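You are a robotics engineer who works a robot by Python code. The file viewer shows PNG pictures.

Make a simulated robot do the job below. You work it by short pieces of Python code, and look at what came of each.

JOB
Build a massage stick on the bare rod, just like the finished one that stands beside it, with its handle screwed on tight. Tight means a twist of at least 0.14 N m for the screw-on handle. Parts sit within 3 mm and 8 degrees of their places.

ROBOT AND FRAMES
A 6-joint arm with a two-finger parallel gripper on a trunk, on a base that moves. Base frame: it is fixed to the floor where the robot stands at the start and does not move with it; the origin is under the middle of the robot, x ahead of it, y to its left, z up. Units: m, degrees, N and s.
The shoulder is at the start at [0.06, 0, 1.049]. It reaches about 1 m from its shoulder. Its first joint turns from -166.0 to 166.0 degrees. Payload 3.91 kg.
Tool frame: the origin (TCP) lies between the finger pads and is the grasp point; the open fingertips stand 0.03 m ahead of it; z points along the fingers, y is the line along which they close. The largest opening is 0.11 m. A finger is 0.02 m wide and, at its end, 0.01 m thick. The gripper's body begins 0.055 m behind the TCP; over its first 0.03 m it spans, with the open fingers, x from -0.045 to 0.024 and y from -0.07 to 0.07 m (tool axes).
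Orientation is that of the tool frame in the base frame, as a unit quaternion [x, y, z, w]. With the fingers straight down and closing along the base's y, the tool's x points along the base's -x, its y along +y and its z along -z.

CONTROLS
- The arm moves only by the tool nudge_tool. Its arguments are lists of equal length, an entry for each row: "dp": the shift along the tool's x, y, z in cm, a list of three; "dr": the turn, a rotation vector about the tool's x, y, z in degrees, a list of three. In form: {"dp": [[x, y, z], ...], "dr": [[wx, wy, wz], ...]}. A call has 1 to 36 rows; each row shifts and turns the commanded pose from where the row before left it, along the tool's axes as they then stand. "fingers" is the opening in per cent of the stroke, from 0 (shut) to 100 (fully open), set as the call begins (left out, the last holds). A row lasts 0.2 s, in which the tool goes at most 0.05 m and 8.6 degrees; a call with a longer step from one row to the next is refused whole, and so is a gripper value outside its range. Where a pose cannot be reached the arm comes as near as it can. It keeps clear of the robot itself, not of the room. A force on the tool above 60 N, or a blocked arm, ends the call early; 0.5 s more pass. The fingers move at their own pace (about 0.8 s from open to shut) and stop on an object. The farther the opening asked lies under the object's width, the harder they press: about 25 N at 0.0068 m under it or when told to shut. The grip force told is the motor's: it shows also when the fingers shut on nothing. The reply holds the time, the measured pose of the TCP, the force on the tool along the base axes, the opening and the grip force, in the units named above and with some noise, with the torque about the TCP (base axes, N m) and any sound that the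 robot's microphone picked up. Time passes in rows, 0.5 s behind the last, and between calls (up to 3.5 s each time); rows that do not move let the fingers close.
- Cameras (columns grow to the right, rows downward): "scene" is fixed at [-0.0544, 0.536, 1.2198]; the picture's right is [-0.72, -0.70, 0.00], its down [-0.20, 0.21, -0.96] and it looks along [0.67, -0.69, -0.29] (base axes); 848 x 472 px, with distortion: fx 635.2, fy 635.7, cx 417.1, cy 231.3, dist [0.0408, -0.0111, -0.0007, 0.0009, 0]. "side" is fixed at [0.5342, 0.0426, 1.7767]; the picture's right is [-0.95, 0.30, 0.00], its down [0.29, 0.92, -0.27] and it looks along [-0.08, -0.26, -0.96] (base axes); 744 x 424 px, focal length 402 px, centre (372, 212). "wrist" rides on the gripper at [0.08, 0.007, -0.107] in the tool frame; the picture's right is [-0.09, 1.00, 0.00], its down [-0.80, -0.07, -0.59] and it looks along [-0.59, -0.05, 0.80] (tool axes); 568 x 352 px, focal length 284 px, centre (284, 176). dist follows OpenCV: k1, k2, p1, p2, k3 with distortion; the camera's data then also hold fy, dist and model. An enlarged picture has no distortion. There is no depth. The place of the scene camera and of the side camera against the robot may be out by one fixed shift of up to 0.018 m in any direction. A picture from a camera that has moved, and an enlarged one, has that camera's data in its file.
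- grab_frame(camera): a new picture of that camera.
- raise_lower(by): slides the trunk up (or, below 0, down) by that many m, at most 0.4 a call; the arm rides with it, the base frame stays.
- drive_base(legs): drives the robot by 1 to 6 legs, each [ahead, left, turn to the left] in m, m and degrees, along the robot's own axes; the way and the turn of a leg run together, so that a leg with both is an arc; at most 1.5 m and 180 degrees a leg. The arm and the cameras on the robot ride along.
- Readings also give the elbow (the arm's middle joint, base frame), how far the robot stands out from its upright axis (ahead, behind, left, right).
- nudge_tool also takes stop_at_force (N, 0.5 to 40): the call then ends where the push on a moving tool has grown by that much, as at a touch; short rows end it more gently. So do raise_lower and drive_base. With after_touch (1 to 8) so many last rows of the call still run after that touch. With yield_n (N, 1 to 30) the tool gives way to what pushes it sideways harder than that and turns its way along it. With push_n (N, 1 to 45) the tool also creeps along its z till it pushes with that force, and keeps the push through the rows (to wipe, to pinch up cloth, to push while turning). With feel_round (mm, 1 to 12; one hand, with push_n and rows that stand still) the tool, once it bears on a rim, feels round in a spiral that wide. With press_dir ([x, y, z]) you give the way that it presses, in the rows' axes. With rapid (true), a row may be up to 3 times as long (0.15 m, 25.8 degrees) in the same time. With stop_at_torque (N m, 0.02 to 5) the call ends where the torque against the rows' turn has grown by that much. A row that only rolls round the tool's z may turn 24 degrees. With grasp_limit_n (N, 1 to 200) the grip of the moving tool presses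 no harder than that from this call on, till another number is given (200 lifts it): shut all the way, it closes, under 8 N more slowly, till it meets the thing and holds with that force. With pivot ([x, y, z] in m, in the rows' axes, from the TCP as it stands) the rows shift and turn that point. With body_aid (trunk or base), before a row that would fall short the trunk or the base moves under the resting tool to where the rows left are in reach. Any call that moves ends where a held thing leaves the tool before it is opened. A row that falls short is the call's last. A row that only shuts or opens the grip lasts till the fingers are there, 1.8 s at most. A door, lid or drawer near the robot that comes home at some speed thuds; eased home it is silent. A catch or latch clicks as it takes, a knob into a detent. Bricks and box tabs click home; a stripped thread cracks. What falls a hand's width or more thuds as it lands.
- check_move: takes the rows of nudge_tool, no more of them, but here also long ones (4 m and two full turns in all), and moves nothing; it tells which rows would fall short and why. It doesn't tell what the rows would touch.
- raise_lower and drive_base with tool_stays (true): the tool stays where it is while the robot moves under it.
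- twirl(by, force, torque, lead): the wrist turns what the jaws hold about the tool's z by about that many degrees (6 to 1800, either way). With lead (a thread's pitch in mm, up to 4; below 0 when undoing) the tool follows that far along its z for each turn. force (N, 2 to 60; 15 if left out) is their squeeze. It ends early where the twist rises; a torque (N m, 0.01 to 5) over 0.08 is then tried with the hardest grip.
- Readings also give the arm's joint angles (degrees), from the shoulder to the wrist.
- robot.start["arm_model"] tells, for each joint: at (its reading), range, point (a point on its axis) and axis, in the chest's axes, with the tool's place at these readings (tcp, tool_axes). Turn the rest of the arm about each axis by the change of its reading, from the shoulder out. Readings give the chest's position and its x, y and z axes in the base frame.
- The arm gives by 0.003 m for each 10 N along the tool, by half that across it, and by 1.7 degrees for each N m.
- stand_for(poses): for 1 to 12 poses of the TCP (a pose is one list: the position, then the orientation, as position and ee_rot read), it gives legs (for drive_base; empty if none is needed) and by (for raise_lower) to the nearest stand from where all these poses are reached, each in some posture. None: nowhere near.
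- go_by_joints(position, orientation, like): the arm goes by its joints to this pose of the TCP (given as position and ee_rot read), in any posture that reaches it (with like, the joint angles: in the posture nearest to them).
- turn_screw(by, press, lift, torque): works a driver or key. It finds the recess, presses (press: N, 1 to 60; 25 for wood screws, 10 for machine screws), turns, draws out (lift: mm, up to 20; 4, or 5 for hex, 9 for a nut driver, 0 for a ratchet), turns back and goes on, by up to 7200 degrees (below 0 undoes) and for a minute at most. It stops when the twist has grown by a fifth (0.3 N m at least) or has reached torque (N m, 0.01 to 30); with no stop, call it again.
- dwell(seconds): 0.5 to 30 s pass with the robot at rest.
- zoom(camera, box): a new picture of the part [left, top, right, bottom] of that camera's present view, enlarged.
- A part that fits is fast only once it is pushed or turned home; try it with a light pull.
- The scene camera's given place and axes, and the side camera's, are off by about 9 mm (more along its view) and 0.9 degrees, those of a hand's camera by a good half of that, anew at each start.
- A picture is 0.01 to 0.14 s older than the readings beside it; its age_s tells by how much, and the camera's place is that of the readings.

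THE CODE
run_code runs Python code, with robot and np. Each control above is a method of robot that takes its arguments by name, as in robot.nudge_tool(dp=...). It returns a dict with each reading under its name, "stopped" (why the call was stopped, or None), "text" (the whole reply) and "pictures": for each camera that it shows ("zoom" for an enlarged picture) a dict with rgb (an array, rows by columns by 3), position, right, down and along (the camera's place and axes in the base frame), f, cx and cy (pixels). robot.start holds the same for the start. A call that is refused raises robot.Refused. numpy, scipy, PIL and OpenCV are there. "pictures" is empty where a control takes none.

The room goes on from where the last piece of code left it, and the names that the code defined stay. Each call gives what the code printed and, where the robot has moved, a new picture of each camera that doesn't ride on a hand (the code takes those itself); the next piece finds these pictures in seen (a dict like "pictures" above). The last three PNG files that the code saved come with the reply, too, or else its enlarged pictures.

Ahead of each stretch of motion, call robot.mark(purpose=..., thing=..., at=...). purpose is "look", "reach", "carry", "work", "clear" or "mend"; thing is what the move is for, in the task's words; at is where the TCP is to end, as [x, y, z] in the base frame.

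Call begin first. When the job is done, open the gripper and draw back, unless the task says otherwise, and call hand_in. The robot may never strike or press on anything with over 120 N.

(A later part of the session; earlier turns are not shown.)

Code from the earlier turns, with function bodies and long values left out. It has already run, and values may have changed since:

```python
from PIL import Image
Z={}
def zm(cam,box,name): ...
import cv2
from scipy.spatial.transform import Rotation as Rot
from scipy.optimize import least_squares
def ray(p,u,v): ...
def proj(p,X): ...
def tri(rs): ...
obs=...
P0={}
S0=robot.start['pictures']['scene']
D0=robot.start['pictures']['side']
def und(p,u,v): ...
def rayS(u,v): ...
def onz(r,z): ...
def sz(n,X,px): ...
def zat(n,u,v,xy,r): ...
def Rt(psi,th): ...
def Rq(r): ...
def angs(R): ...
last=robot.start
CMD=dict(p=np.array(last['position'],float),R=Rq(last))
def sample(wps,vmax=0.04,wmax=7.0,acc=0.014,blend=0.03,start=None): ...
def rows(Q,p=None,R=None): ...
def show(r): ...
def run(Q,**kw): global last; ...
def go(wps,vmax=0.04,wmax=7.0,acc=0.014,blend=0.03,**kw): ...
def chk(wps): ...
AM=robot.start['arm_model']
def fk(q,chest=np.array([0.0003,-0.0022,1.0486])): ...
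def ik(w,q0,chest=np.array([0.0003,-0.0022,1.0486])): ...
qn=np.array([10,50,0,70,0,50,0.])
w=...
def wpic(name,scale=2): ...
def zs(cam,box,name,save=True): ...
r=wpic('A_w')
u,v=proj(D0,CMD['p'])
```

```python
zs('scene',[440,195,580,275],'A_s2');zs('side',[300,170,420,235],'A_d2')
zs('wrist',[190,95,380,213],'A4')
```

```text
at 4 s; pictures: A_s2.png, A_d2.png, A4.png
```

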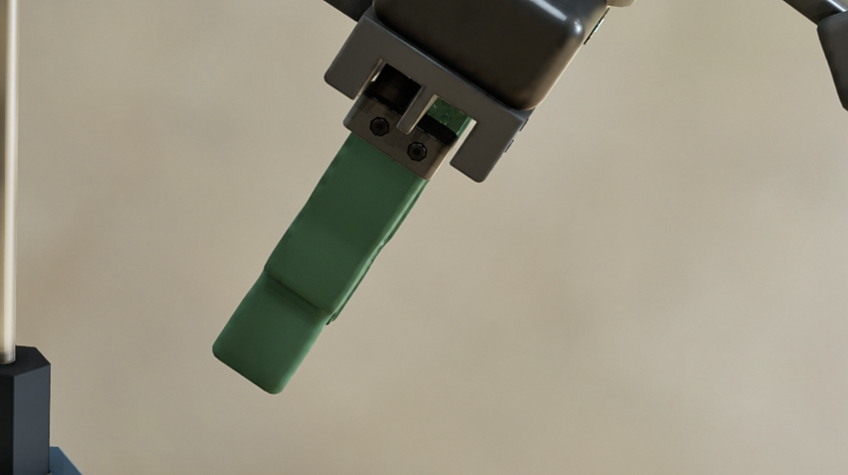

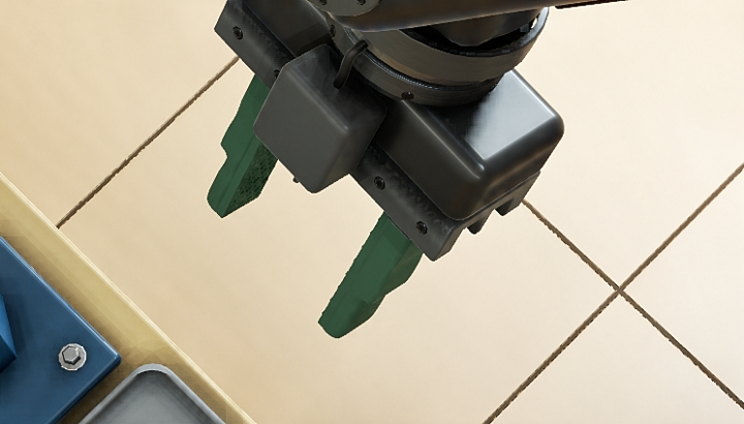

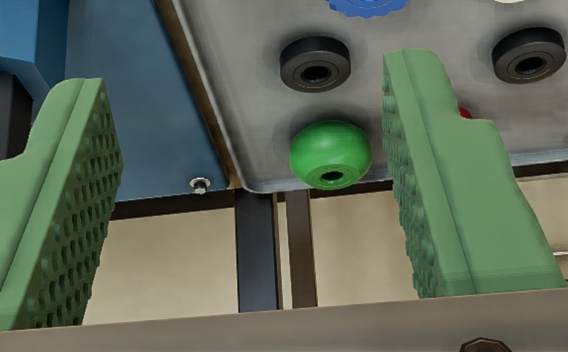

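```python
W0=dict(w);W0.update(tcp=np.array(robot.start['position']),R=Rq(robot.start),gap=0.11,cam='wrist');Z['W0']=W0
for k in 'abcghi':Z[k]['cam']='scene'
for k in 'defjk':Z[k]['cam']='side'
Z['A_w']['cam']='wrist'
Z['j'].update(tcp=W0['tcp'],R=W0['R'],gap=0.11)
OB=[(k,n,u,v,1.0) for k,o in obs.items() for n,u,v in o]
OB+=[(k,'A1',u,v,1.0) for k,u,v in [('w1',181,86),('b1',327,121),('w2',472.5,115),('k1',270,207),('k2',485,198),('g',286.5,310),('bolt2',25,52)]]
OB+=[(k,'A2',u,v,1.0) for k,u,v in [('w3',155,128),('o2',346,84),('r2',233,233),('w4',369,202.5),('b2',289,299),('o1',111,316)]]
OB+=[('bolt1','A3',83,120,1.0),('bolt2','A3',455,67,1.0)]
# tool points: (picture,u,v,sx,sy,dy,sigma px)
TP=[('A4',102,78,1,-1,0,2),('A4',383,53,1,1,0,2),('A4',123,166,-1,-1,0,3),('A4',383,145,-1,1,0,5),
    ('W0',345/2,252/2,1,-1,0,1),('W0',366/2,310/2,-1,-1,0,1.2),('W0',746/2,213/2,1,1,0,1),('W0',738/2,272/2,-1,1,0,1.2),
    ('A_s2',243.5,375,0,1,0.005,2),('A_d2',221,217,-1,-1,0,3),('A_d2',318,322,-1,1,0,3)]
CAL=np.zeros(18)
def cal(p,c=None):
    c=CAL if c is None else c
    i={'scene':0,'side':6,'wrist':12}[p['cam']];t=c[i:i+3];M=Rot.from_rotvec(c[i+3:i+6]).as_matrix()
    if i==12: t=p['R']@t;M=p['R']@M@p['R'].T
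    return dict(position=p['position']+t,right=M@p['right'],down=M@p['down'],along=M@p['along'],f=p['f'],cx=p['cx'],cy=p['cy'])
P={k:v.copy() for k,v in P0.items()}
GROUPS=[['w1','w2','w3','w4'],['k1','k2'],['b1','b2'],['o1','o2'],['r1','r2'],['bolt1','bolt2']]
EXTRA=[]
def BA(verbose=True):
    global CAL,P,FW
    keys=list(P)
    def res(x,lab=False):
        c=x[:18];fw=x[18];X=dict(zip(keys,x[19:].reshape(-1,3)));r=[];L=[];C={}
        def cc(n):
            if n not in C:C[n]=cal(Z[n],c)
            return C[n]
        for k,n,u,v,s in OB: r+=list((proj(cc(n),X[k])-(u,v))/s);L+=[k+n]*2
        for n,u,v,sx,sy,dy,s in TP:
            p=Z[n];r+=list((proj(cc(n),p['tcp']+p['R']@np.array([sx*fw,sy*(p['gap']/2+dy),0.03-(0.01-fw)*abs(sx)*0.5]))-(u,v))/s);L+=['tip'+n]*2
        for g in GROUPS:
            m=np.mean([X[k][2] for k in g]);r+=[(X[k][2]-m)/0.0002 for k in g];L+=g
        r+=list((X['rodtop']-X['rodbase'])[:2]/0.0004);L+=['vert']*2
        for f in EXTRA:
            e=list(f(X,c));r+=e;L+=['extra']*len(e)
        sg=np.r_[[.012]*3,[.012]*3,[.012]*3,[.012]*3,[.004]*3,[.007]*3];r+=list(c/sg);L+=['prior']*18;r.append((fw-0.009)/0.001);L.append('fw')
        return (np.array(r),L) if lab else np.array(r)
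    s=least_squares(res,np.r_[CAL,0.009,np.array([P[k] for k in keys]).ravel()],x_scale=0.001,loss='soft_l1',f_scale=2)
    CAL=s.x[:18];FW=s.x[18];P=dict(zip(keys,s.x[19:].reshape(-1,3)));r,L=res(s.x,True)
    sd=np.sqrt(np.diag(np.linalg.inv(s.jac.T@s.jac)))
    if verbose:
        print('rms',np.sqrt((r**2).mean()),'big',[(l,round(a,1)) for l,a in zip(L,r) if abs(a)>2]);print(CAL.reshape(3,6),FW)
        for i,k in enumerate(keys):print(k,P[k],(sd[19+3*i:22+3*i]*1000).round(1))
BA()
```

```text
Traceback (most recent call last):
  File "code13", line 2, in <module>
    W0=dict(w);W0.update(tcp=np.array(robot.start['position']),R=Rq(robot.start),gap=0.11,cam='wrist');Z['W0']=W0
TypeError: cannot convert dictionary update sequence element #0 to a sequence
at 4 s; pictures: none, as the robot has not moved
```

```python
W0=dict(robot.start['pictures']['wrist']);W0.update(tcp=np.array(robot.start['position']),R=Rq(robot.start),gap=0.11,cam='wrist');Z['W0']=W0
for k in 'abcghi':Z[k]['cam']='scene'
for k in 'defjk':Z[k]['cam']='side'
Z['A_w']['cam']='wrist'
Z['j'].update(tcp=W0['tcp'],R=W0['R'],gap=0.11)
OB=[(k,n,u,v,1.0) for k,o in obs.items() for n,u,v in o]
OB+=[(k,'A1',u,v,1.0) for k,u,v in [('w1',181,86),('b1',327,121),('w2',472.5,115),('k1',270,207),('k2',485,198),('g',286.5,310),('bolt2',25,52)]]
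OB+=[(k,'A2',u,v,1.0) for k,u,v in [('w3',155,128),('o2',346,84),('r2',233,233),('w4',369,202.5),('b2',289,299),('o1',111,316)]]
OB+=[('bolt1','A3',83,120,1.0),('bolt2','A3',455,67,1.0)]
TP=[('A4',102,78,1,-1,0,2),('A4',383,53,1,1,0,2),('A4',123,166,-1,-1,0,3),('A4',383,145,-1,1,0,5),
    ('W0',345/2,252/2,1,-1,0,1),('W0',366/2,310/2,-1,-1,0,1.2),('W0',746/2,213/2,1,1,0,1),('W0',738/2,272/2,-1,1,0,1.2),
    ('A_s2',243.5,375,0,1,0.005,2),('A_d2',221,217,-1,-1,0,3),('A_d2',318,322,-1,1,0,3)]
CAL=np.zeros(18)
def cal(p,c=None):
    c=CAL if c is None else c
    i={'scene':0,'side':6,'wrist':12}[p['cam']];t=c[i:i+3];M=Rot.from_rotvec(c[i+3:i+6]).as_matrix()
    if i==12: t=p['R']@t;M=p['R']@M@p['R'].T
    return dict(position=p['position']+t,right=M@p['right'],down=M@p['down'],along=M@p['along'],f=p['f'],cx=p['cx'],cy=p['cy'])
P={k:v.copy() for k,v in P0.items()}
GROUPS=[['w1','w2','w3','w4'],['k1','k2'],['b1','b2'],['o1','o2'],['r1','r2'],['bolt1','bolt2']]
EXTRA=[]
def BA(verbose=True):
    global CAL,P,FW
    keys=list(P)
    def res(x,lab=False):
        c=x[:18];fw=x[18];X=dict(zip(keys,x[19:].reshape(-1,3)));r=[];L=[];C={}
        def cc(n):
            if n not in C:C[n]=cal(Z[n],c)
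            return C[n]
        for k,n,u,v,s in OB: r+=list((proj(cc(n),X[k])-(u,v))/s);L+=[k+n]*2
        for n,u,v,sx,sy,dy,s in TP:
            p=Z[n];r+=list((proj(cc(n),p['tcp']+p['R']@np.array([sx*fw,sy*(p['gap']/2+dy),0.03-(0.01-fw)*abs(sx)*0.5]))-(u,v))/s);L+=['tip'+n]*2
        for g in GROUPS:
            m=np.mean([X[k][2] for k in g]);r+=[(X[k][2]-m)/0.0002 for k in g];L+=g
        r+=list((X['rodtop']-X['rodbase'])[:2]/0.0004);L+=['vert']*2
        for f in EXTRA:
            e=list(f(X,c));r+=e;L+=['extra']*len(e)
        sg=np.r_[[.012]*3,[.012]*3,[.012]*3,[.012]*3,[.004]*3,[.007]*3];r+=list(c/sg);L+=['prior']*18;r.append((fw-0.009)/0.001);L.append('fw')
        return (np.array(r),L) if lab else np.array(r)
    s=least_squares(res,np.r_[CAL,0.009,np.array([P[k] for k in keys]).ravel()],x_scale=0.001,loss='soft_l1',f_scale=2)
    CAL=s.x[:18];FW=s.x[18];P=dict(zip(keys,s.x[19:].reshape(-1,3)));r,L=res(s.x,True)
    sd=np.sqrt(np.diag(np.linalg.inv(s.jac.T@s.jac)))
    if verbose:
        print('rms',np.sqrt((r**2).mean()),'big',[(l,round(float(a),1)) for l,a in zip(L,r) if abs(a)>2]);print(CAL.reshape(3,6),FW)
        for i,k in enumerate(keys):print(k,P[k],(sd[19+3*i:22+3*i]*1000).round(1))
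BA()
```

```text
rms 0.5912543137043887 big [('tipW0', -2.7), ('tipW0', -2.4)]
[[-0.0019 -0.0118 -0.0048 -0.0056 -0.0018 -0.0011]
 [-0.0065 -0.0067 -0.0155  0.0024 -0.0059 -0.0004]
 [-0.0039  0.0064 -0.0077 -0.0092 -0.003   0.0063]] 0.009421752403608563
rodtop [ 0.6513 -0.2613  1.0276] [1.1 0.9 0.9]
rodbase [ 0.651  -0.2614  0.854 ] [1.1 0.9 0.8]
w1 [ 0.6059 -0.1859  0.776 ] [0.9 0.7 1. ]
b1 [ 0.5951 -0.135   0.7881] [0.8 0.8 1. ]
k1 [ 0.6645 -0.127   0.7767] [1.2 1.  1. ]
g [ 0.7236 -0.0944  0.792 ] [1.5 1.4 1. ]
w2 [ 0.5879 -0.0751  0.776 ] [1. 1. 1.]
w3 [ 0.5433 -0.0411  0.7761] [1.  1.1 1. ]
k2 [ 0.6318 -0.0378  0.7767] [1.2 1.3 1. ]
r1 [ 0.6981 -0.0464  0.7878] [1.5 1.5 1. ]
r2 [0.5736 0.0293 0.7878] [1.3 1.5 1. ]
o1 [0.6538 0.0325 0.7821] [1.5 1.7 1. ]
o2 [0.5009 0.0044 0.7819] [1.1 1.3 1. ]
w4 [0.549  0.089  0.7761] [1.5 1.8 1. ]
b2 [0.607  0.1062 0.788 ] [1.7 2.  1. ]
h [0.4734 0.0554 0.8494] [1.3 1.6 0.8]
bolt1 [ 0.6705 -0.3608  0.7763] [1.5 1.1 1. ]
bolt2 [ 0.6061 -0.2402  0.7762] [0.9 0.6 1. ]
at 4 s; pictures: none, as the robot has not moved
```

```python
def toolpt(n,u,v,y):
    p=Z[n];o,d=ray(cal(p),u,v);o=p['R'].T@(o-p['tcp']);d=p['R'].T@d;return o+d*(y-o[1])/d[1]
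print('box corner',toolpt('A_s',242,228,0.015),'rail',toolpt('A_s',254,277,0.055),toolpt('A_s',331,328,0.055),'cam low',toolpt('A_s',517,293,0.015),'tip low',toolpt('A_s2',275,394,0.031))
GT=np.array([0.0065,0,0.027])   # point on the ring's axis, 3 mm over the lowest fingertip edge (leaning hand)
R35=Rt(28,35)
for nm,q in [('box',toolpt('A_s',242,228,0.015)),('rail',toolpt('A_s',254,277,0.055)),('cam',toolpt('A_s',517,293,0.015))]:
    print(nm,Rt(0,35)@(q-GT))
tg=np.r_[P['k1'][:2],0.767+0.0045]-R35@GT;print(tg)
robot.mark(purpose='reach',thing='black ring',at=tg.tolist())
go([(0.60,-0.165,0.86,28,35),(*(tg+np.array([-0.012,-0.006,0.03])),28,35)],blend=0.05)
r=wpic('B_w')
u,v=proj(S0,CMD['p']);zs('scene',[u-80,v-30,u+60,v+50],'B_s')
u,v=proj(D0,CMD['p']);zs('side',[u-60,v-35,u+60,v+35],'B_d')
```

```text
box corner [-0.0423  0.015  -0.0586] rail [-0.0221  0.055  -0.0544] [ 0.0213  0.055  -0.0545] cam low [ 0.0843  0.015  -0.1068] tip low [0.0094 0.031  0.0299]
box [-0.0091  0.015   0.0981]
rail [-0.0233  0.055   0.083 ]
cam [-0.1405  0.015   0.065 ]
[ 0.6555 -0.1318  0.7973]
t 5.9 p [0.6418, -0.1387, 0.8261] ang [27.86 34.86 -0.14] err mm [-1.7 -0.9 -1.2] F [0.1, 0.2, -0.6] M [-0.04, 0.0, 0.01] gap 0.051 grip 0.1 stopped None
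    joint angles: [17.7, 57.2, 0.0, 78.3, 54.8, 29.9, -90.8] | joints allow a turn about the tool's z of: [260.0, -80.0] | chest position: [0.0011, -0.0012, 1.0486]
at 6 s; pictures: scene, side, B_w.png, B_s.png, B_d.png
```

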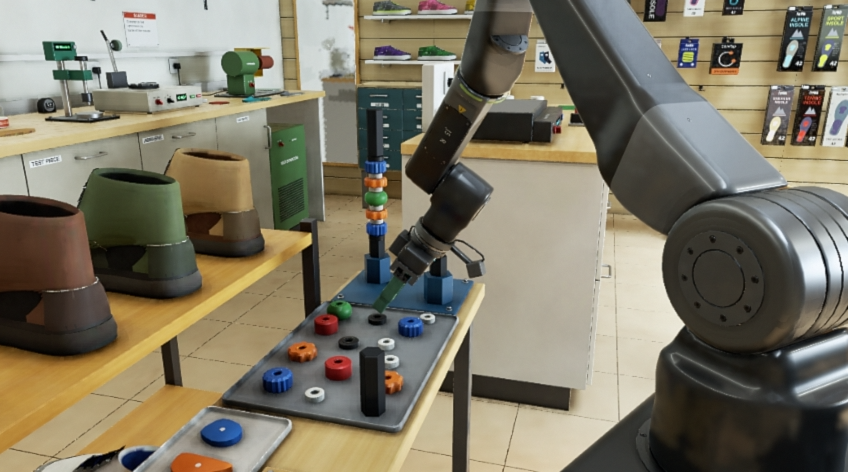

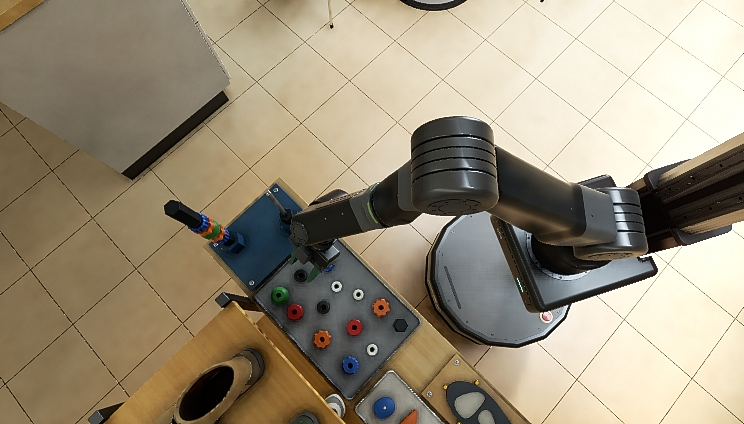

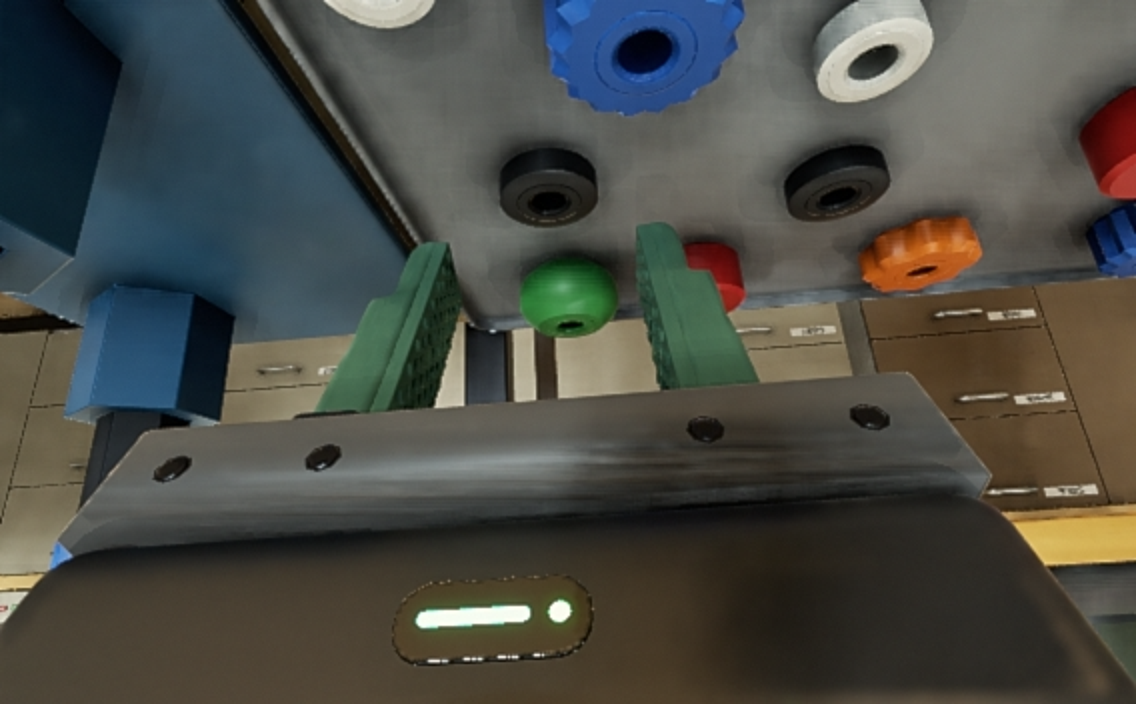

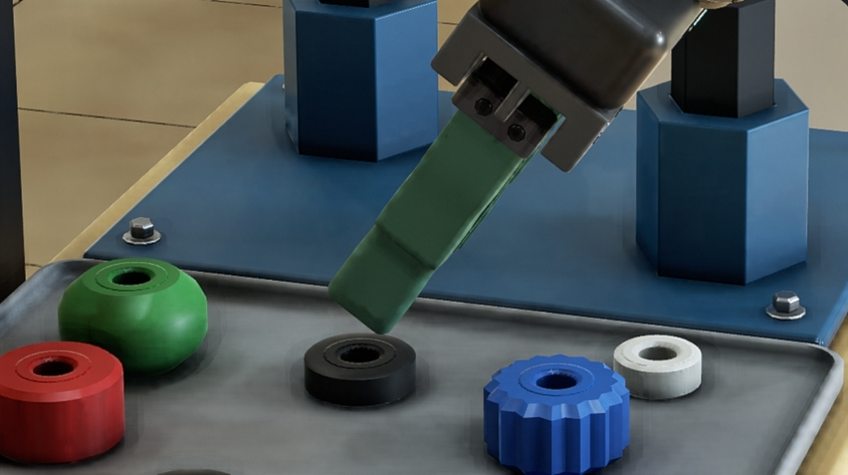

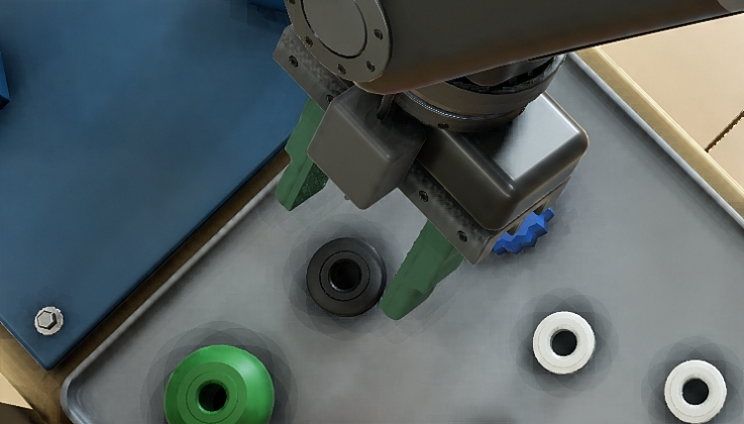

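```python
zs('wrist',[205,0,395,118],'B1');zs('wrist',[375,0,565,150],'B2');zs('wrist',[205,60,395,178],'B3')
```

```text
at 6 s; pictures: B1.png, B2.png, B3.png
```

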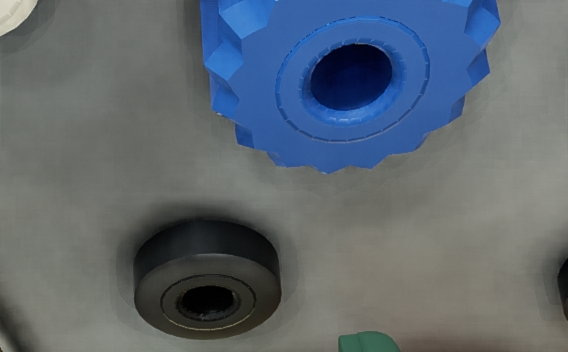

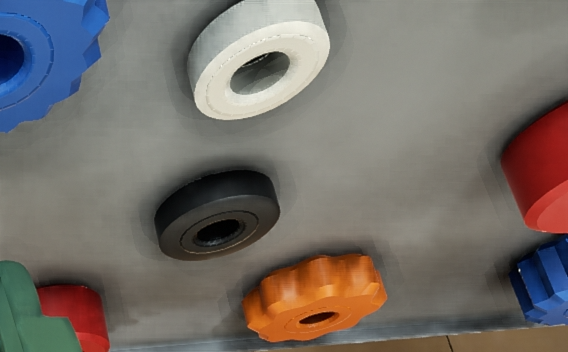

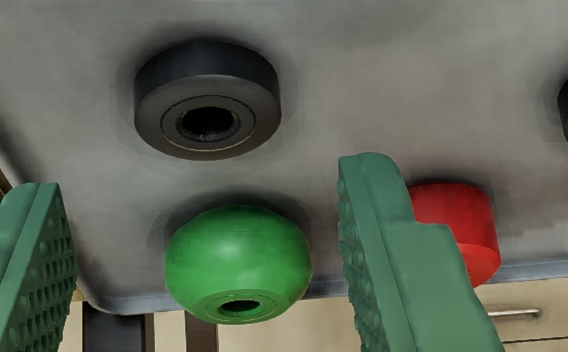

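```python
OB+=[('k1','B1',208.5,304,2),('b1','B1',353,83,3),('w2','B2',261.5,74,2),('k2','B2',219,232.5,1.5),('o1','B2',317,320,1.5),('g','B3',239.5,307.5,1.5)]
TP+=[('B_s',354,315,0,1,0.005,2),('B_d',289,210,-1,-1,0,3),('B_d',381,309,-1,1,0,3)]
BA()
def zat2(n,u,v,xy,r):
    o,d=ray(cal(Z[n]),u,v); h=np.linalg.norm(xy[:2]-o[:2])-r; return o[2]+d[2]*h/np.linalg.norm(d[:2])
for k,n,u,v,r in [('w1','g',735,234,.012),('k1','g',437,239,.015),('k2','g',266,385,.015),('w2','g',490,387,.012),('w4','h',315,358,.012),('b2','h',120,304,.018),('r2','h',441,242,.018),('o1','h',250,145,.019),('h','h',622,432,.012)]:
    print(k,'bottom',round(zat2(n,u,v,P[k],r),4),'top',P[k][2].round(4))
print('tip low',toolpt('B_s',383,334,0.031),'tip fwd',toolpt('B_s',328,290,0.031))
```

```text
rms 0.6424703731922523 big [('tipW0', -2.9), ('tipW0', -2.7), ('prior', -2.2)]
[[-0.0086 -0.0077 -0.0019 -0.0051 -0.0016  0.002 ]
 [-0.0068 -0.0052 -0.0091  0.0031 -0.0057  0.0025]
 [-0.0036  0.0058 -0.0086 -0.0118 -0.0026  0.0037]] 0.009408405733062522
rodtop [ 0.6526 -0.2611  1.0285] [0.7 0.6 0.7]
rodbase [ 0.6523 -0.2612  0.8536] [0.6 0.6 0.6]
w1 [ 0.6067 -0.1852  0.775 ] [0.5 0.4 0.5]
b1 [ 0.5956 -0.1338  0.7872] [0.4 0.3 0.4]
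k1 [ 0.6654 -0.1255  0.7757] [0.5 0.4 0.5]
g [ 0.7249 -0.0925  0.7911] [0.6 0.5 0.5]
w2 [ 0.5883 -0.0737  0.7749] [0.4 0.4 0.4]
w3 [ 0.5431 -0.0395  0.775 ] [0.5 0.5 0.5]
k2 [ 0.6324 -0.036   0.7756] [0.5 0.5 0.4]
r1 [ 0.6991 -0.0443  0.7869] [0.7 0.6 0.5]
r2 [0.5735 0.0315 0.7869] [0.6 0.6 0.5]
o1 [0.6545 0.035  0.7811] [0.6 0.7 0.5]
o2 [0.5003 0.0062 0.781 ] [0.5 0.6 0.5]
w4 [0.5485 0.0917 0.7751] [0.7 0.8 0.5]
b2 [0.6069 0.1092 0.7872] [0.7 0.8 0.5]
h [0.4725 0.0575 0.849 ] [0.7 0.8 0.6]
bolt1 [ 0.6722 -0.3611  0.7752] [0.9 0.6 0.6]
bolt2 [ 0.6071 -0.2399  0.7752] [0.6 0.3 0.5]
w1 bottom 0.7661 top 0.775
k1 bottom 0.7666 top 0.7757
k2 bottom 0.7666 top 0.7756
w2 bottom 0.7666 top 0.7749
w4 bottom 0.7666 top 0.7751
b2 bottom 0.7681 top 0.7872
r2 bottom 0.7672 top 0.7869
o1 bottom 0.7665 top 0.7811
h bottom 0.7645 top 0.849
tip low [0.0094 0.031  0.0292] tip fwd [-0.0096  0.031   0.0291]
at 6 s; pictures: none, as the robot has not moved
```

```python
TRAY=0.7663;TH=38;PSI=28
RT=Rt(PSI,TH)
def bias(): return np.array(last['position'])-CMD['p']
def still(n=1,**kw):
    global last
    r=robot.nudge_tool(dp=[[0,0,0]]*n,dr=[[0,0,0]]*n,**kw);last=r;show(r);return r
def Gnow(G=None): return np.array(last['position'])+Rq(last)@(GT if G is None else G)
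tg=np.r_[P['k1'][:2],TRAY+0.0047]-RT@GT
b=bias()
go([(*(tg-b),PSI,TH)],stop_at_force=4,vmax=0.02,acc=0.008)
print('G',Gnow(),P['k1'])
u,v=proj(S0,CMD['p']);zs('scene',[u-80,v-30,u+60,v+50],'C_s')
zs('wrist',[205,70,355,163],'C_w')
```

```text
t 7.7 p [0.6563, -0.1313, 0.796] ang [28.31 37.83  0.09] err mm [-0.6 -1.3 -1.5] F [-0.6, 0.6, -0.6] M [0.02, -0.03, -0.02] gap 0.051 grip 0.1 stopped None
    joint angles: [18.1, 61.5, 0.0, 75.7, 63.1, 29.8, -99.3] | joints allow a turn about the tool's z of: [270.0, -70.0] | chest position: [0.0012, -0.0013, 1.0486]
G [ 0.6663 -0.1258  0.7707] [ 0.6654 -0.1255  0.7757]
at 8 s; pictures: scene, side, C_s.png, C_w.png
```

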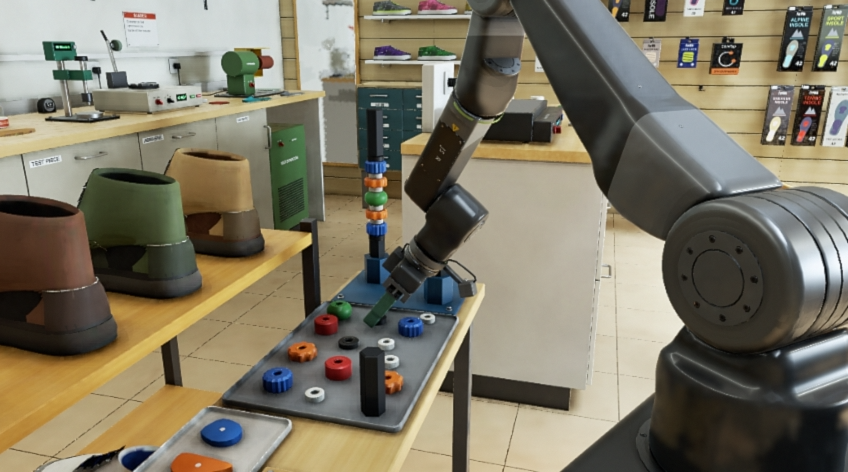

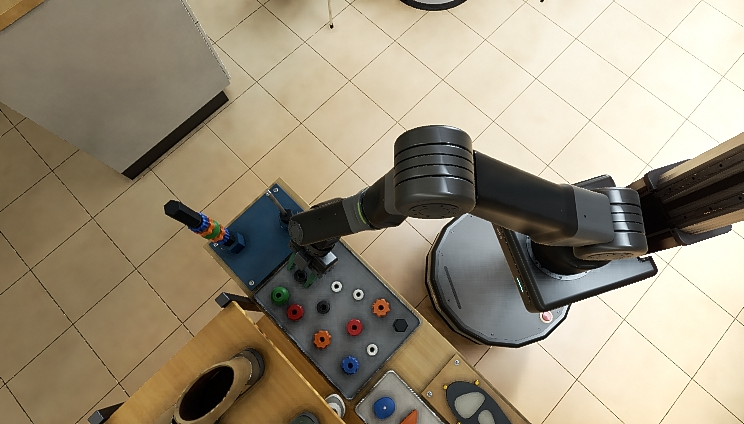

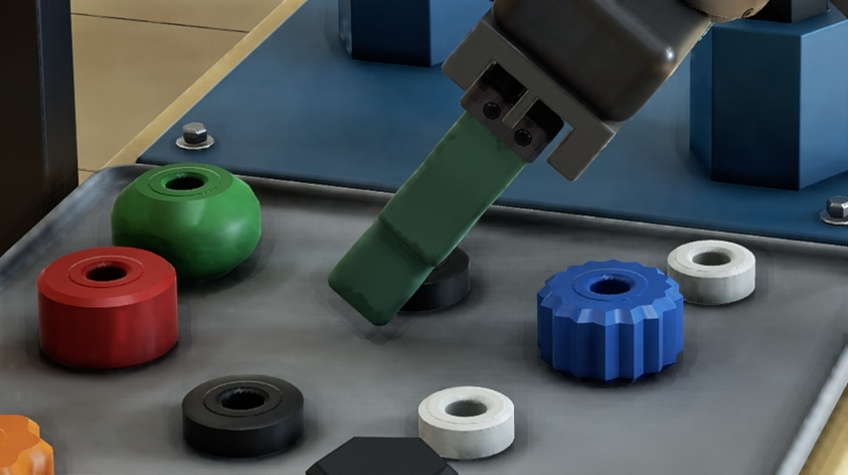

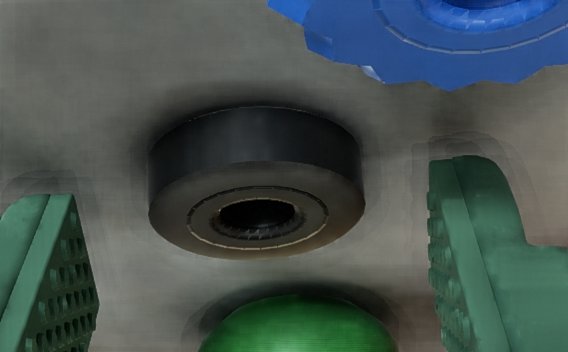

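```python
still(1,fingers=0,grasp_limit_n=12)
zs('wrist',[205,70,355,163],'C_w2')
u,v=proj(S0,CMD['p']);zs('scene',[u-80,v-30,u+60,v+50],'C_s2')
```

```text
t 9.6 p [0.6563, -0.1308, 0.7965] ang [28.23 37.88 -0.14] err mm [-0.6 -0.8 -1. ] F [-0.6, 0.0, 3.3] M [-0.03, 0.01, 0.01] gap 0.0308 grip 13.0 stopped None
    mean force: [-0.03, -0.13, 0.87] | joint angles: [18.1, 61.5, 0.0, 75.8, 63.3, 29.6, -99.5] | joints allow a turn about the tool's z of: [270.0, -70.0] | chest position: [0.0009, -0.0012, 1.0487]
at 10 s; pictures: scene, side, C_w2.png, C_s2.png
```

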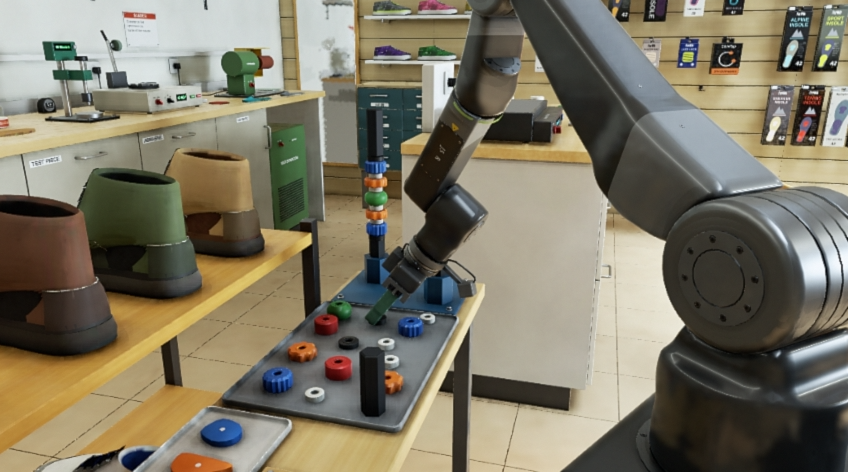

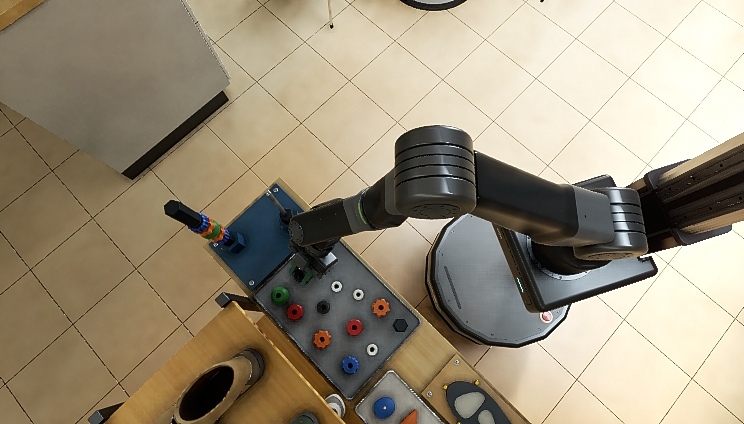

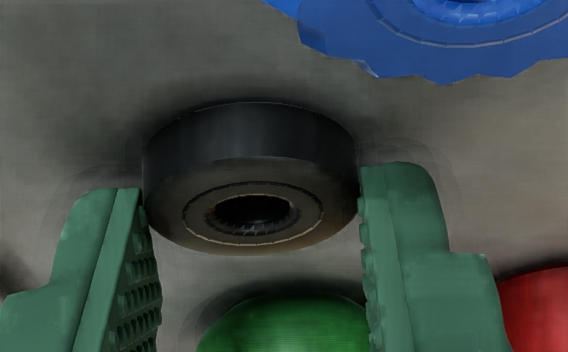

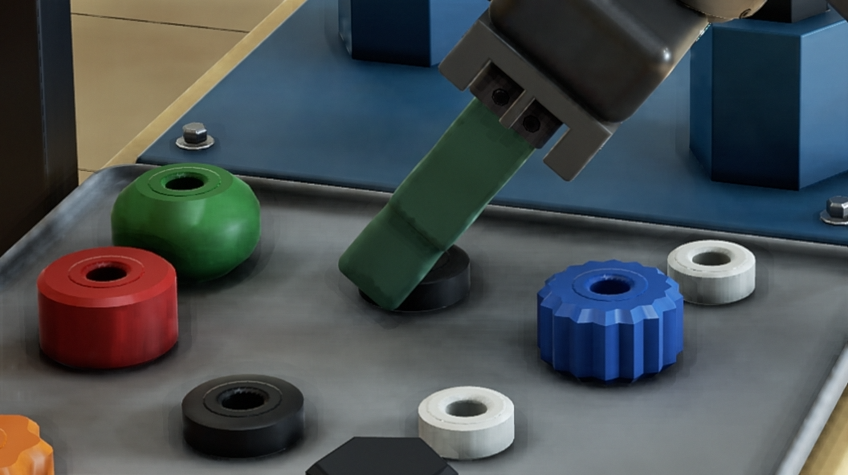

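```python
def boxpts(x0,x1,y0,y1,z0,z1,s=0.004):
    g=np.meshgrid(*[np.linspace(a,b,max(2,int(abs(b-a)/s)+1)) for a,b in((x0,x1),(y0,y1),(z0,z1))],indexing='ij');m=np.zeros(g[0].shape,bool)
    m[[0,-1]]=1;m[:,[0,-1]]=1;m[:,:,[0,-1]]=1;return np.stack([a[m] for a in g],1)
def cylpts(r,z0,z1):
    a=np.linspace(0,2*np.pi,40,endpoint=False);return np.array([(r*np.cos(t),r*np.sin(t),z) for z in np.arange(z0,z1,0.006) for t in a])
def grip_pts(gap):
    D={}
    h=gap/2
    D['finger']=np.vstack([boxpts(-.01,.01,s*h,s*(h+.01),.005,.029,0.002) for s in(1,-1)]+[boxpts(-.012,.012,s*h,s*(h+.016),-.055,.005,0.003) for s in(1,-1)])
    D['body']=np.vstack([boxpts(-.024,.024,-max(.056,h+.016),max(.056,h+.016),-.1,-.054),boxpts(-.045,-.02,-.018,.018,-.1,-.056,0.003),cylpts(.04,-.14,-.1),cylpts(.052,-.25,-.14)])
    D['cam']=boxpts(.055,.105,-.012,.026,-.14,-.1)
    return D
RAD=dict(w=.0125,k=.016,b=.02,o=.0215,g=.021,r=.02,h=.017);HT=dict(w=.009,k=.0093,b=.0215,o=.0155,g=.0255,r=.021,h=.083)
ONTRAY=['w1','w2','w3','w4','k2','b1','b2','o1','o2','g','r1','r2','h']
ROD=P['rodtop'].copy();STACK=[P['rodbase'][2]-0.0015]
FIN=np.array([0.806,-0.254])
def sdf_cyl(X,c,r,z0,z1):
    a=np.hypot(X[:,0]-c[0],X[:,1]-c[1])-r;b=np.maximum(z0-X[:,2],X[:,2]-z1);return np.minimum(np.maximum(a,b),0)+np.hypot(np.maximum(a,0),np.maximum(b,0))
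nn=np.array([0.881,0.474]);tt=np.array([-0.474,0.881])
def clear(Q,gap,held=None,skip=(),thr=0.015,dense=3):
    D=grip_pts(gap)
    if held is not None: D['held']=held
    Q=np.array(Q,float)
    if len(Q)>1: Q=np.array([np.interp(np.linspace(0,len(Q)-1,(len(Q)-1)*dense+1),np.arange(len(Q)),Q[:,j]) for j in range(5)]).T
    out={}
    for q in Q:
        R=Rt(q[3],q[4])
        for nm,pts in D.items():
            X=q[:3]+pts@R.T;ob={}
            for k in ONTRAY: ob[k]=sdf_cyl(X,P[k],RAD[k[0]],0,TRAY+HT[k[0]])
            ob['rod']=sdf_cyl(X,ROD,.005,0,ROD[2]);ob['stack']=sdf_cyl(X,ROD,.021,0,STACK[-1]);ob['stand']=sdf_cyl(X,ROD,.028,0,.82);ob['fin']=sdf_cyl(X,FIN,.024,0,1.1)
            a=0.657-X[:,:2]@nn;b=X[:,2]-0.905;c=-0.48-X[:,:2]@tt;e=0.865-X[:,2]
            M=np.stack([a,b,c,e],1);ob['shelf']=np.linalg.norm(np.maximum(M,0),axis=1)+np.minimum(M.max(1),0)
            ob['post']=sdf_cyl(X,(0.815,-0.1),.02,0,.92);ob['boot']=sdf_cyl(X,(0.82,0.07),.09,0,1.06)
            for k,v in ob.items():
                if k in skip: continue
                out[nm+'-'+k]=min(out.get(nm+'-'+k,1),v.min())
    return {k:round(float(v)*1000,1) for k,v in out.items() if v<thr}
def heldpts(kind,R,G,zb):
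    a=np.linspace(0,2*np.pi,30,endpoint=False);r=RAD[kind]
    return np.array([G+R.T@np.array([f*r*np.cos(t),f*r*np.sin(t),z]) for z in(-zb,-zb+HT[kind]) for t in a for f in(0.3,0.65,1)])
def wp(G,psi=None,th=None,Gt=None):
    psi=PSI if psi is None else psi;th=TH if th is None else th
    return (*(np.array(G)-Rt(psi,th)@(GT if Gt is None else Gt)),psi,th)
g0=Gnow()
W=[wp(g0+[0,0,0.05]),wp([0.657,-0.175,1.04]),wp([ROD[0],ROD[1]+0.02,1.056]),wp([ROD[0],ROD[1],ROD[2]+0.018])]
Q=sample(W,blend=[0.03,0.05,0.015]);print(len(Q),clear(Q,0.031,heldpts('k',RT,GT,0.0045),thr=0.02))
robot.mark(purpose='carry',thing='black ring',at=list(wp([ROD[0],ROD[1],0.857])[:3]))
run(Q)
def look3(tag,G=None):
    G=Gnow() if G is None else G
    u,v=proj(cal(dict(S0,cam='scene')),G);zs('scene',[u-70,v-35,u+70,v+43],tag+'_s')
    zs('wrist',[190,50,380,168],tag+'_w')
    u,v=proj(cal(dict(D0,cam='side')),G);zs('side',[u-60,v-34,u+60,v+34],tag+'_d')
look3('D')
```

```text
12 {'finger-rod': 17.6, 'held-rod': 13.5}
t 12.4 p [0.6441, -0.2676, 1.0705] ang [28.37 37.9  -0.07] err mm [ 1.6 -1.1 -1.3] F [-0.6, 0.2, -0.1] M [0.01, 0.0, -0.04] gap 0.0308 grip 12.1 stopped None
    joint angles: [29.4, 40.8, 0.0, 63.3, 37.0, 59.2, -72.5] | joints allow a turn about the tool's z of: [240.0, -100.0] | chest position: [0.0007, -0.0016, 1.0486]
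at 12 s; pictures: scene, side, D_s.png, D_w.png, D_d.png
```

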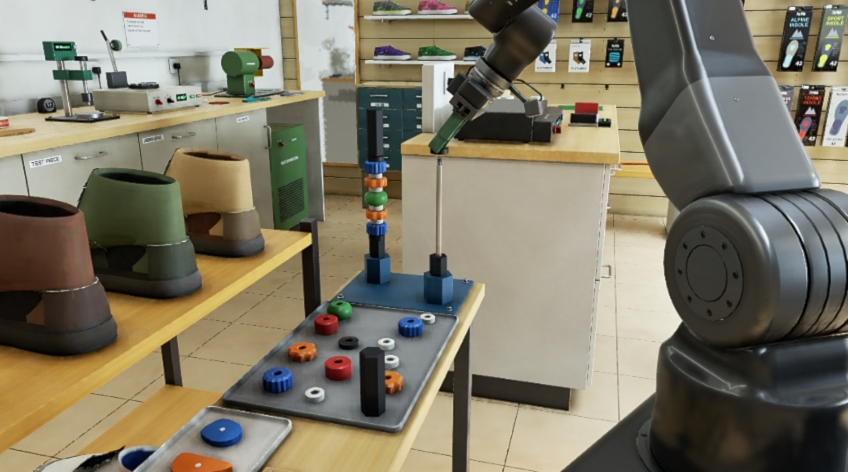

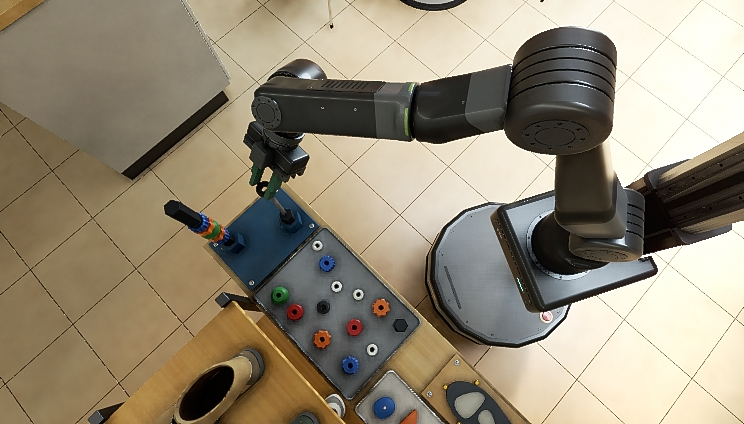

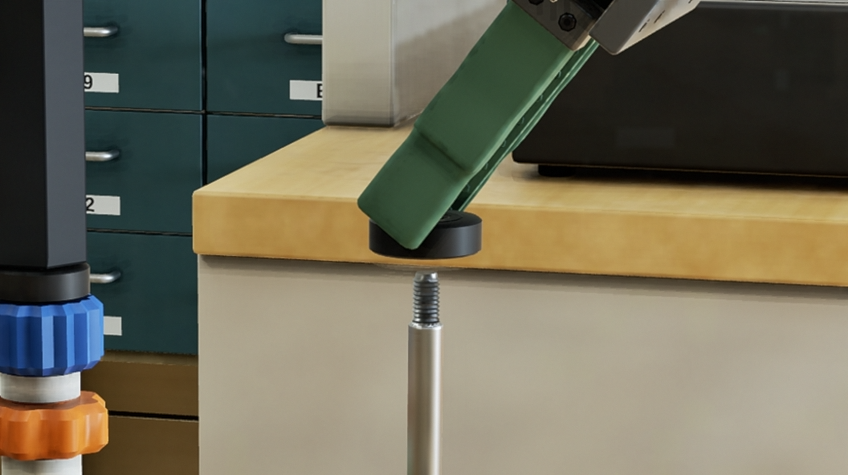

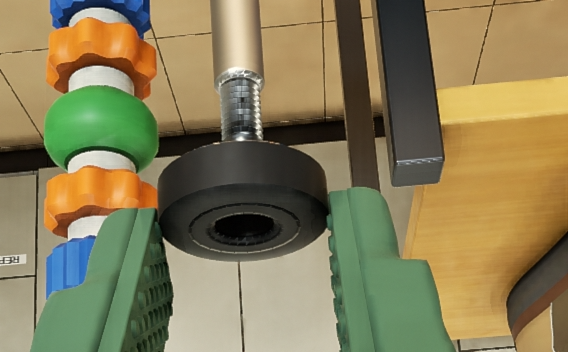

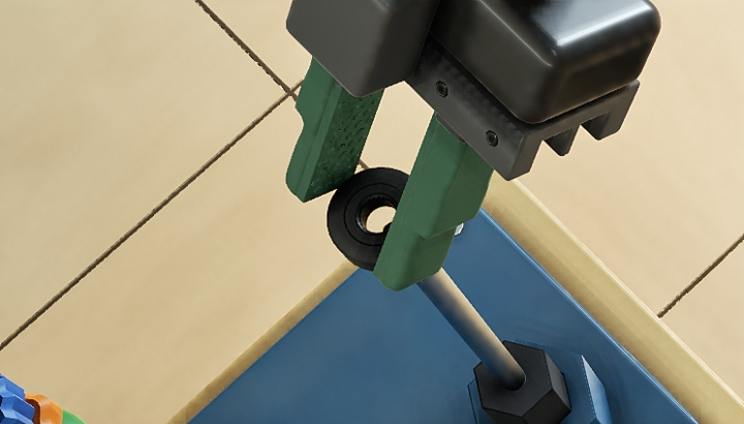

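```python
def axis_xy(obsl):
    A=[];b=[]
    for n,u,v in obsl:
        o,d=ray(cal(Z[n]),u,v);m=np.array([-d[1],d[0]]);m/=np.linalg.norm(m);A.append(m);b.append(m@o[:2])
    return np.linalg.lstsq(np.array(A),np.array(b),rcond=None)[0]
def prof(n,v,u0,u1):
    im=Z[n]['rgb'].astype(float);row=im[v-1:v+2,u0:u1].mean(0);g=np.linalg.norm(np.diff(row,axis=0),axis=1)
    pk=[i for i in range(1,len(g)-1) if g[i]>=g[i-1] and g[i]>g[i+1] and g[i]>12]
    return [(round(u0+1+i+0.5*(g[i-1]-g[i+1])/(g[i-1]-2*g[i]+g[i+1]),1),int(g[i])) for i in pk]
for a in [('D_s',240,355,495),('D_s',340,395,455),('D_s',460,395,455),('D_w',175,145,345),('D_w',10,195,280),('D_w',60,195,280)]: print(a[:2],[(float(x),y) for x,y in prof(*a)])
ring=axis_xy([('D_s',425.3,240),('D_w',242.5,190)]);rod=axis_xy([('D_s',424.8,340),('D_w',238,65)])
print('ring',ring,'rod',rod,'ROD',ROD,'G',Gnow(),'diff mm',(rod-ring)*1000)
```

```text
('D_s', 240) [(369.2, 83), (396.0, 20), (417.7, 12), (419.8, 14), (423.4, 70), (481.3, 47)]
('D_s', 340) [(408.1, 83), (433.7, 36), (440.6, 40)]
('D_s', 460) [(407.2, 59), (430.4, 29), (433.2, 27), (438.8, 35), (441.9, 13)]
('D_w', 175) [(160.1, 81), (325.4, 83)]
('D_w', 10) [(210.7, 48), (218.1, 13), (220.9, 16), (222.8, 14), (225.0, 13), (243.3, 12), (245.0, 14), (250.0, 15), (254.4, 16), (260.0, 117)]
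('D_w', 60) [(213.0, 85), (222.0, 13), (225.1, 15), (227.9, 15), (230.2, 12), (231.7, 13), (246.4, 12), (248.5, 12), (249.6, 13), (253.1, 15), (257.7, 18), (263.0, 98)]
ring [ 0.6536 -0.2617] rod [ 0.653  -0.2614] ROD [ 0.6526 -0.2611  1.0285] G [ 0.6542 -0.2622  1.0452] diff mm [-0.5609  0.305 ]
at 12 s; pictures: none, as the robot has not moved
```

```python
def rel(d,psi=None,th=None):
    a=angs(CMD['R']);return (*(CMD['p']+np.array(d)),a[0] if psi is None else psi,a[1] if th is None else th)
go([rel([-0.0006,0.0003,-0.008]),rel([-0.0006,0.0003,-0.045])],vmax=0.006,acc=0.004,blend=0.003,stop_at_force=6)
print('G',Gnow());look3('E')
```

```text
t 15.1 p [0.6414, -0.2669, 1.0256] ang [28.27 37.91 -0.04] err mm [-0.5 -0.7 -1.2] F [0.1, -0.1, -0.5] M [-0.01, 0.01, -0.01] gap 0.0308 grip 12.1 stopped None
    joint angles: [29.6, 43.5, 0.0, 66.0, 39.2, 55.0, -76.6] | joints allow a turn about the tool's z of: [250.0, -90.0] | chest position: [0.0008, -0.0016, 1.0486]
G [ 0.6515 -0.2615  1.0003]
at 15 s; pictures: scene, side, E_s.png, E_w.png, E_d.png
```

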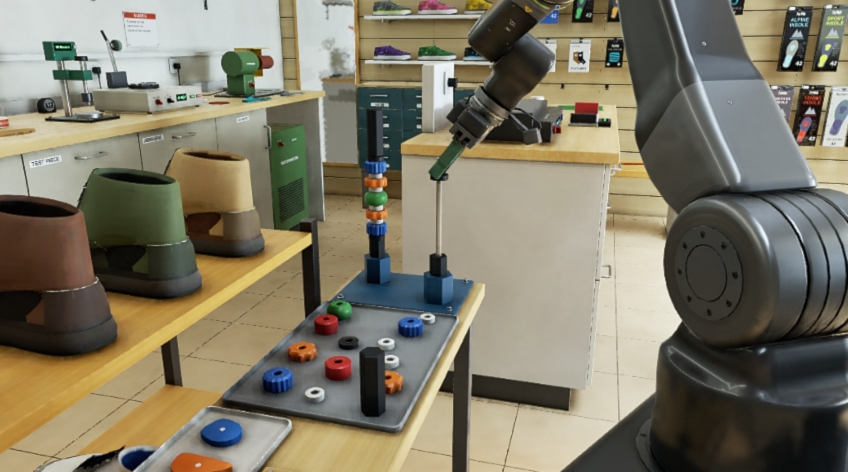

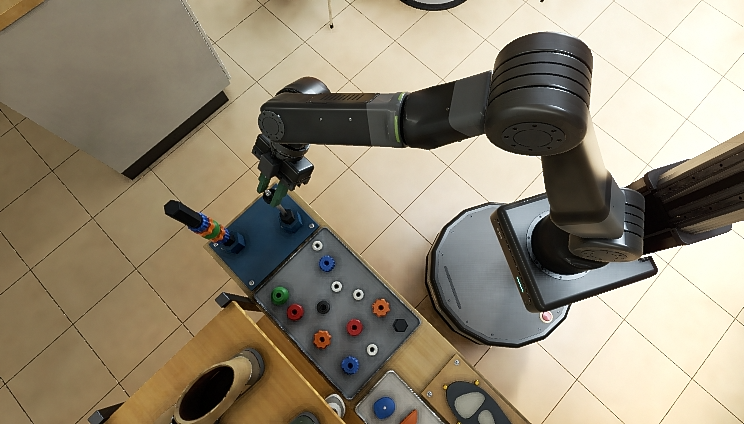

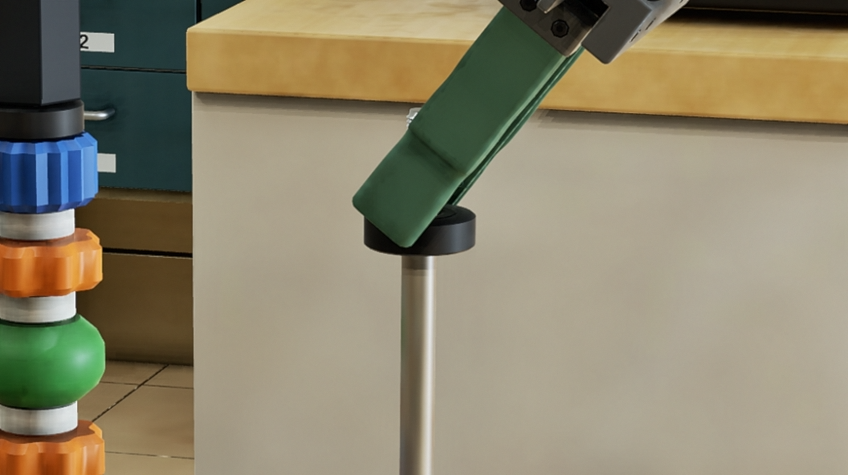

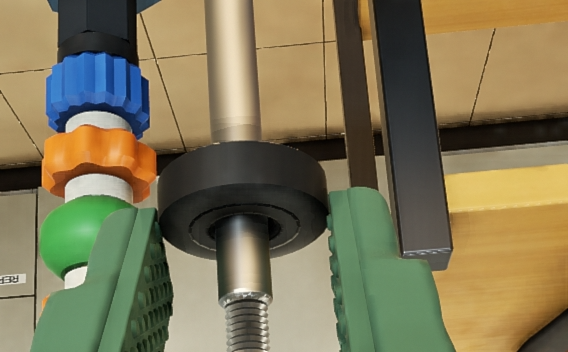

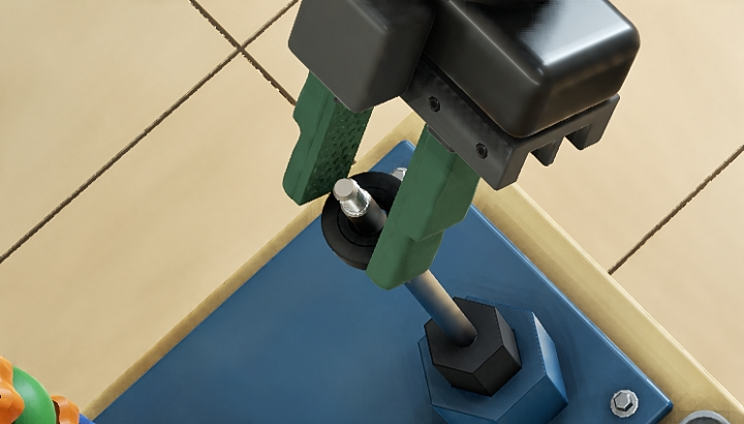

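```python
zs('scene',[380,90,560,190],'E_s2')
p=cal(Z['E_s2']);im=Z['E_s2']['rgb'].copy()
for s in(-1,1):
    a=proj(p,np.r_[ROD[:2]+s*0.0046*np.array([.744,.668]),1.0]);b=proj(p,np.r_[ROD[:2]+s*0.0046*np.array([.744,.668]),1.16])
    cv2.line(im,tuple(a.astype(int).tolist()),tuple(b.astype(int).tolist()),(255,0,0),1)
Image.fromarray(im).save('E_s2.png')
```

```text
at 15 s; pictures: E_s2.png
```

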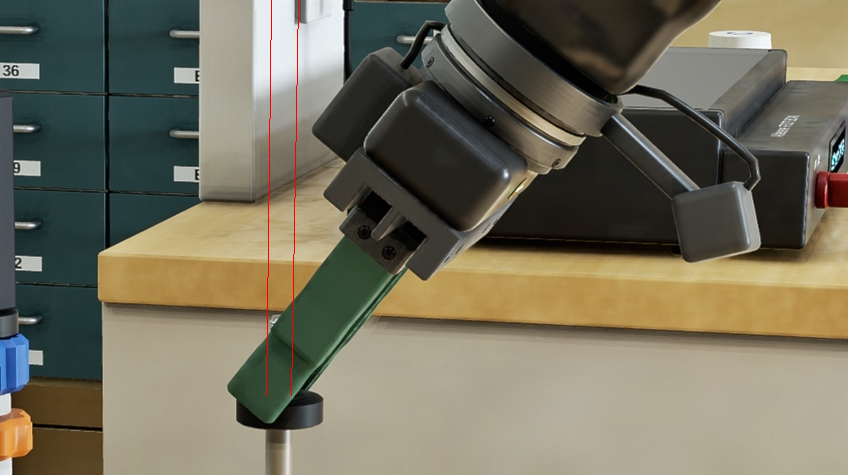

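```python
def Gcmd(G=None): return CMD['p']+CMD['R']@(GT if G is None else G)
print(Gcmd())
go([wp([0.6522,-0.2609,0.8605])],vmax=0.02,acc=0.006)
print('G',Gnow());look3('F')
```

```text
[ 0.652  -0.2608  1.0015]
t 17.4 p [0.6425, -0.2673, 0.8869] ang [28.23 37.88 -0.14] err mm [ 0.5 -1.   1.1] F [-0.1, -0.4, 2.6] M [-0.05, 0.02, 0.01] gap 0.0308 grip 11.9 stopped None
    joint angles: [30.3, 55.6, 0.0, 68.5, 47.9, 44.7, -90.6] | joints allow a turn about the tool's z of: [260.0, -80.0] | chest position: [0.0009, -0.0017, 1.0487]
G [ 0.6526 -0.2619  0.8616]
at 17 s; pictures: scene, side, F_s.png, F_w.png, F_d.png
```

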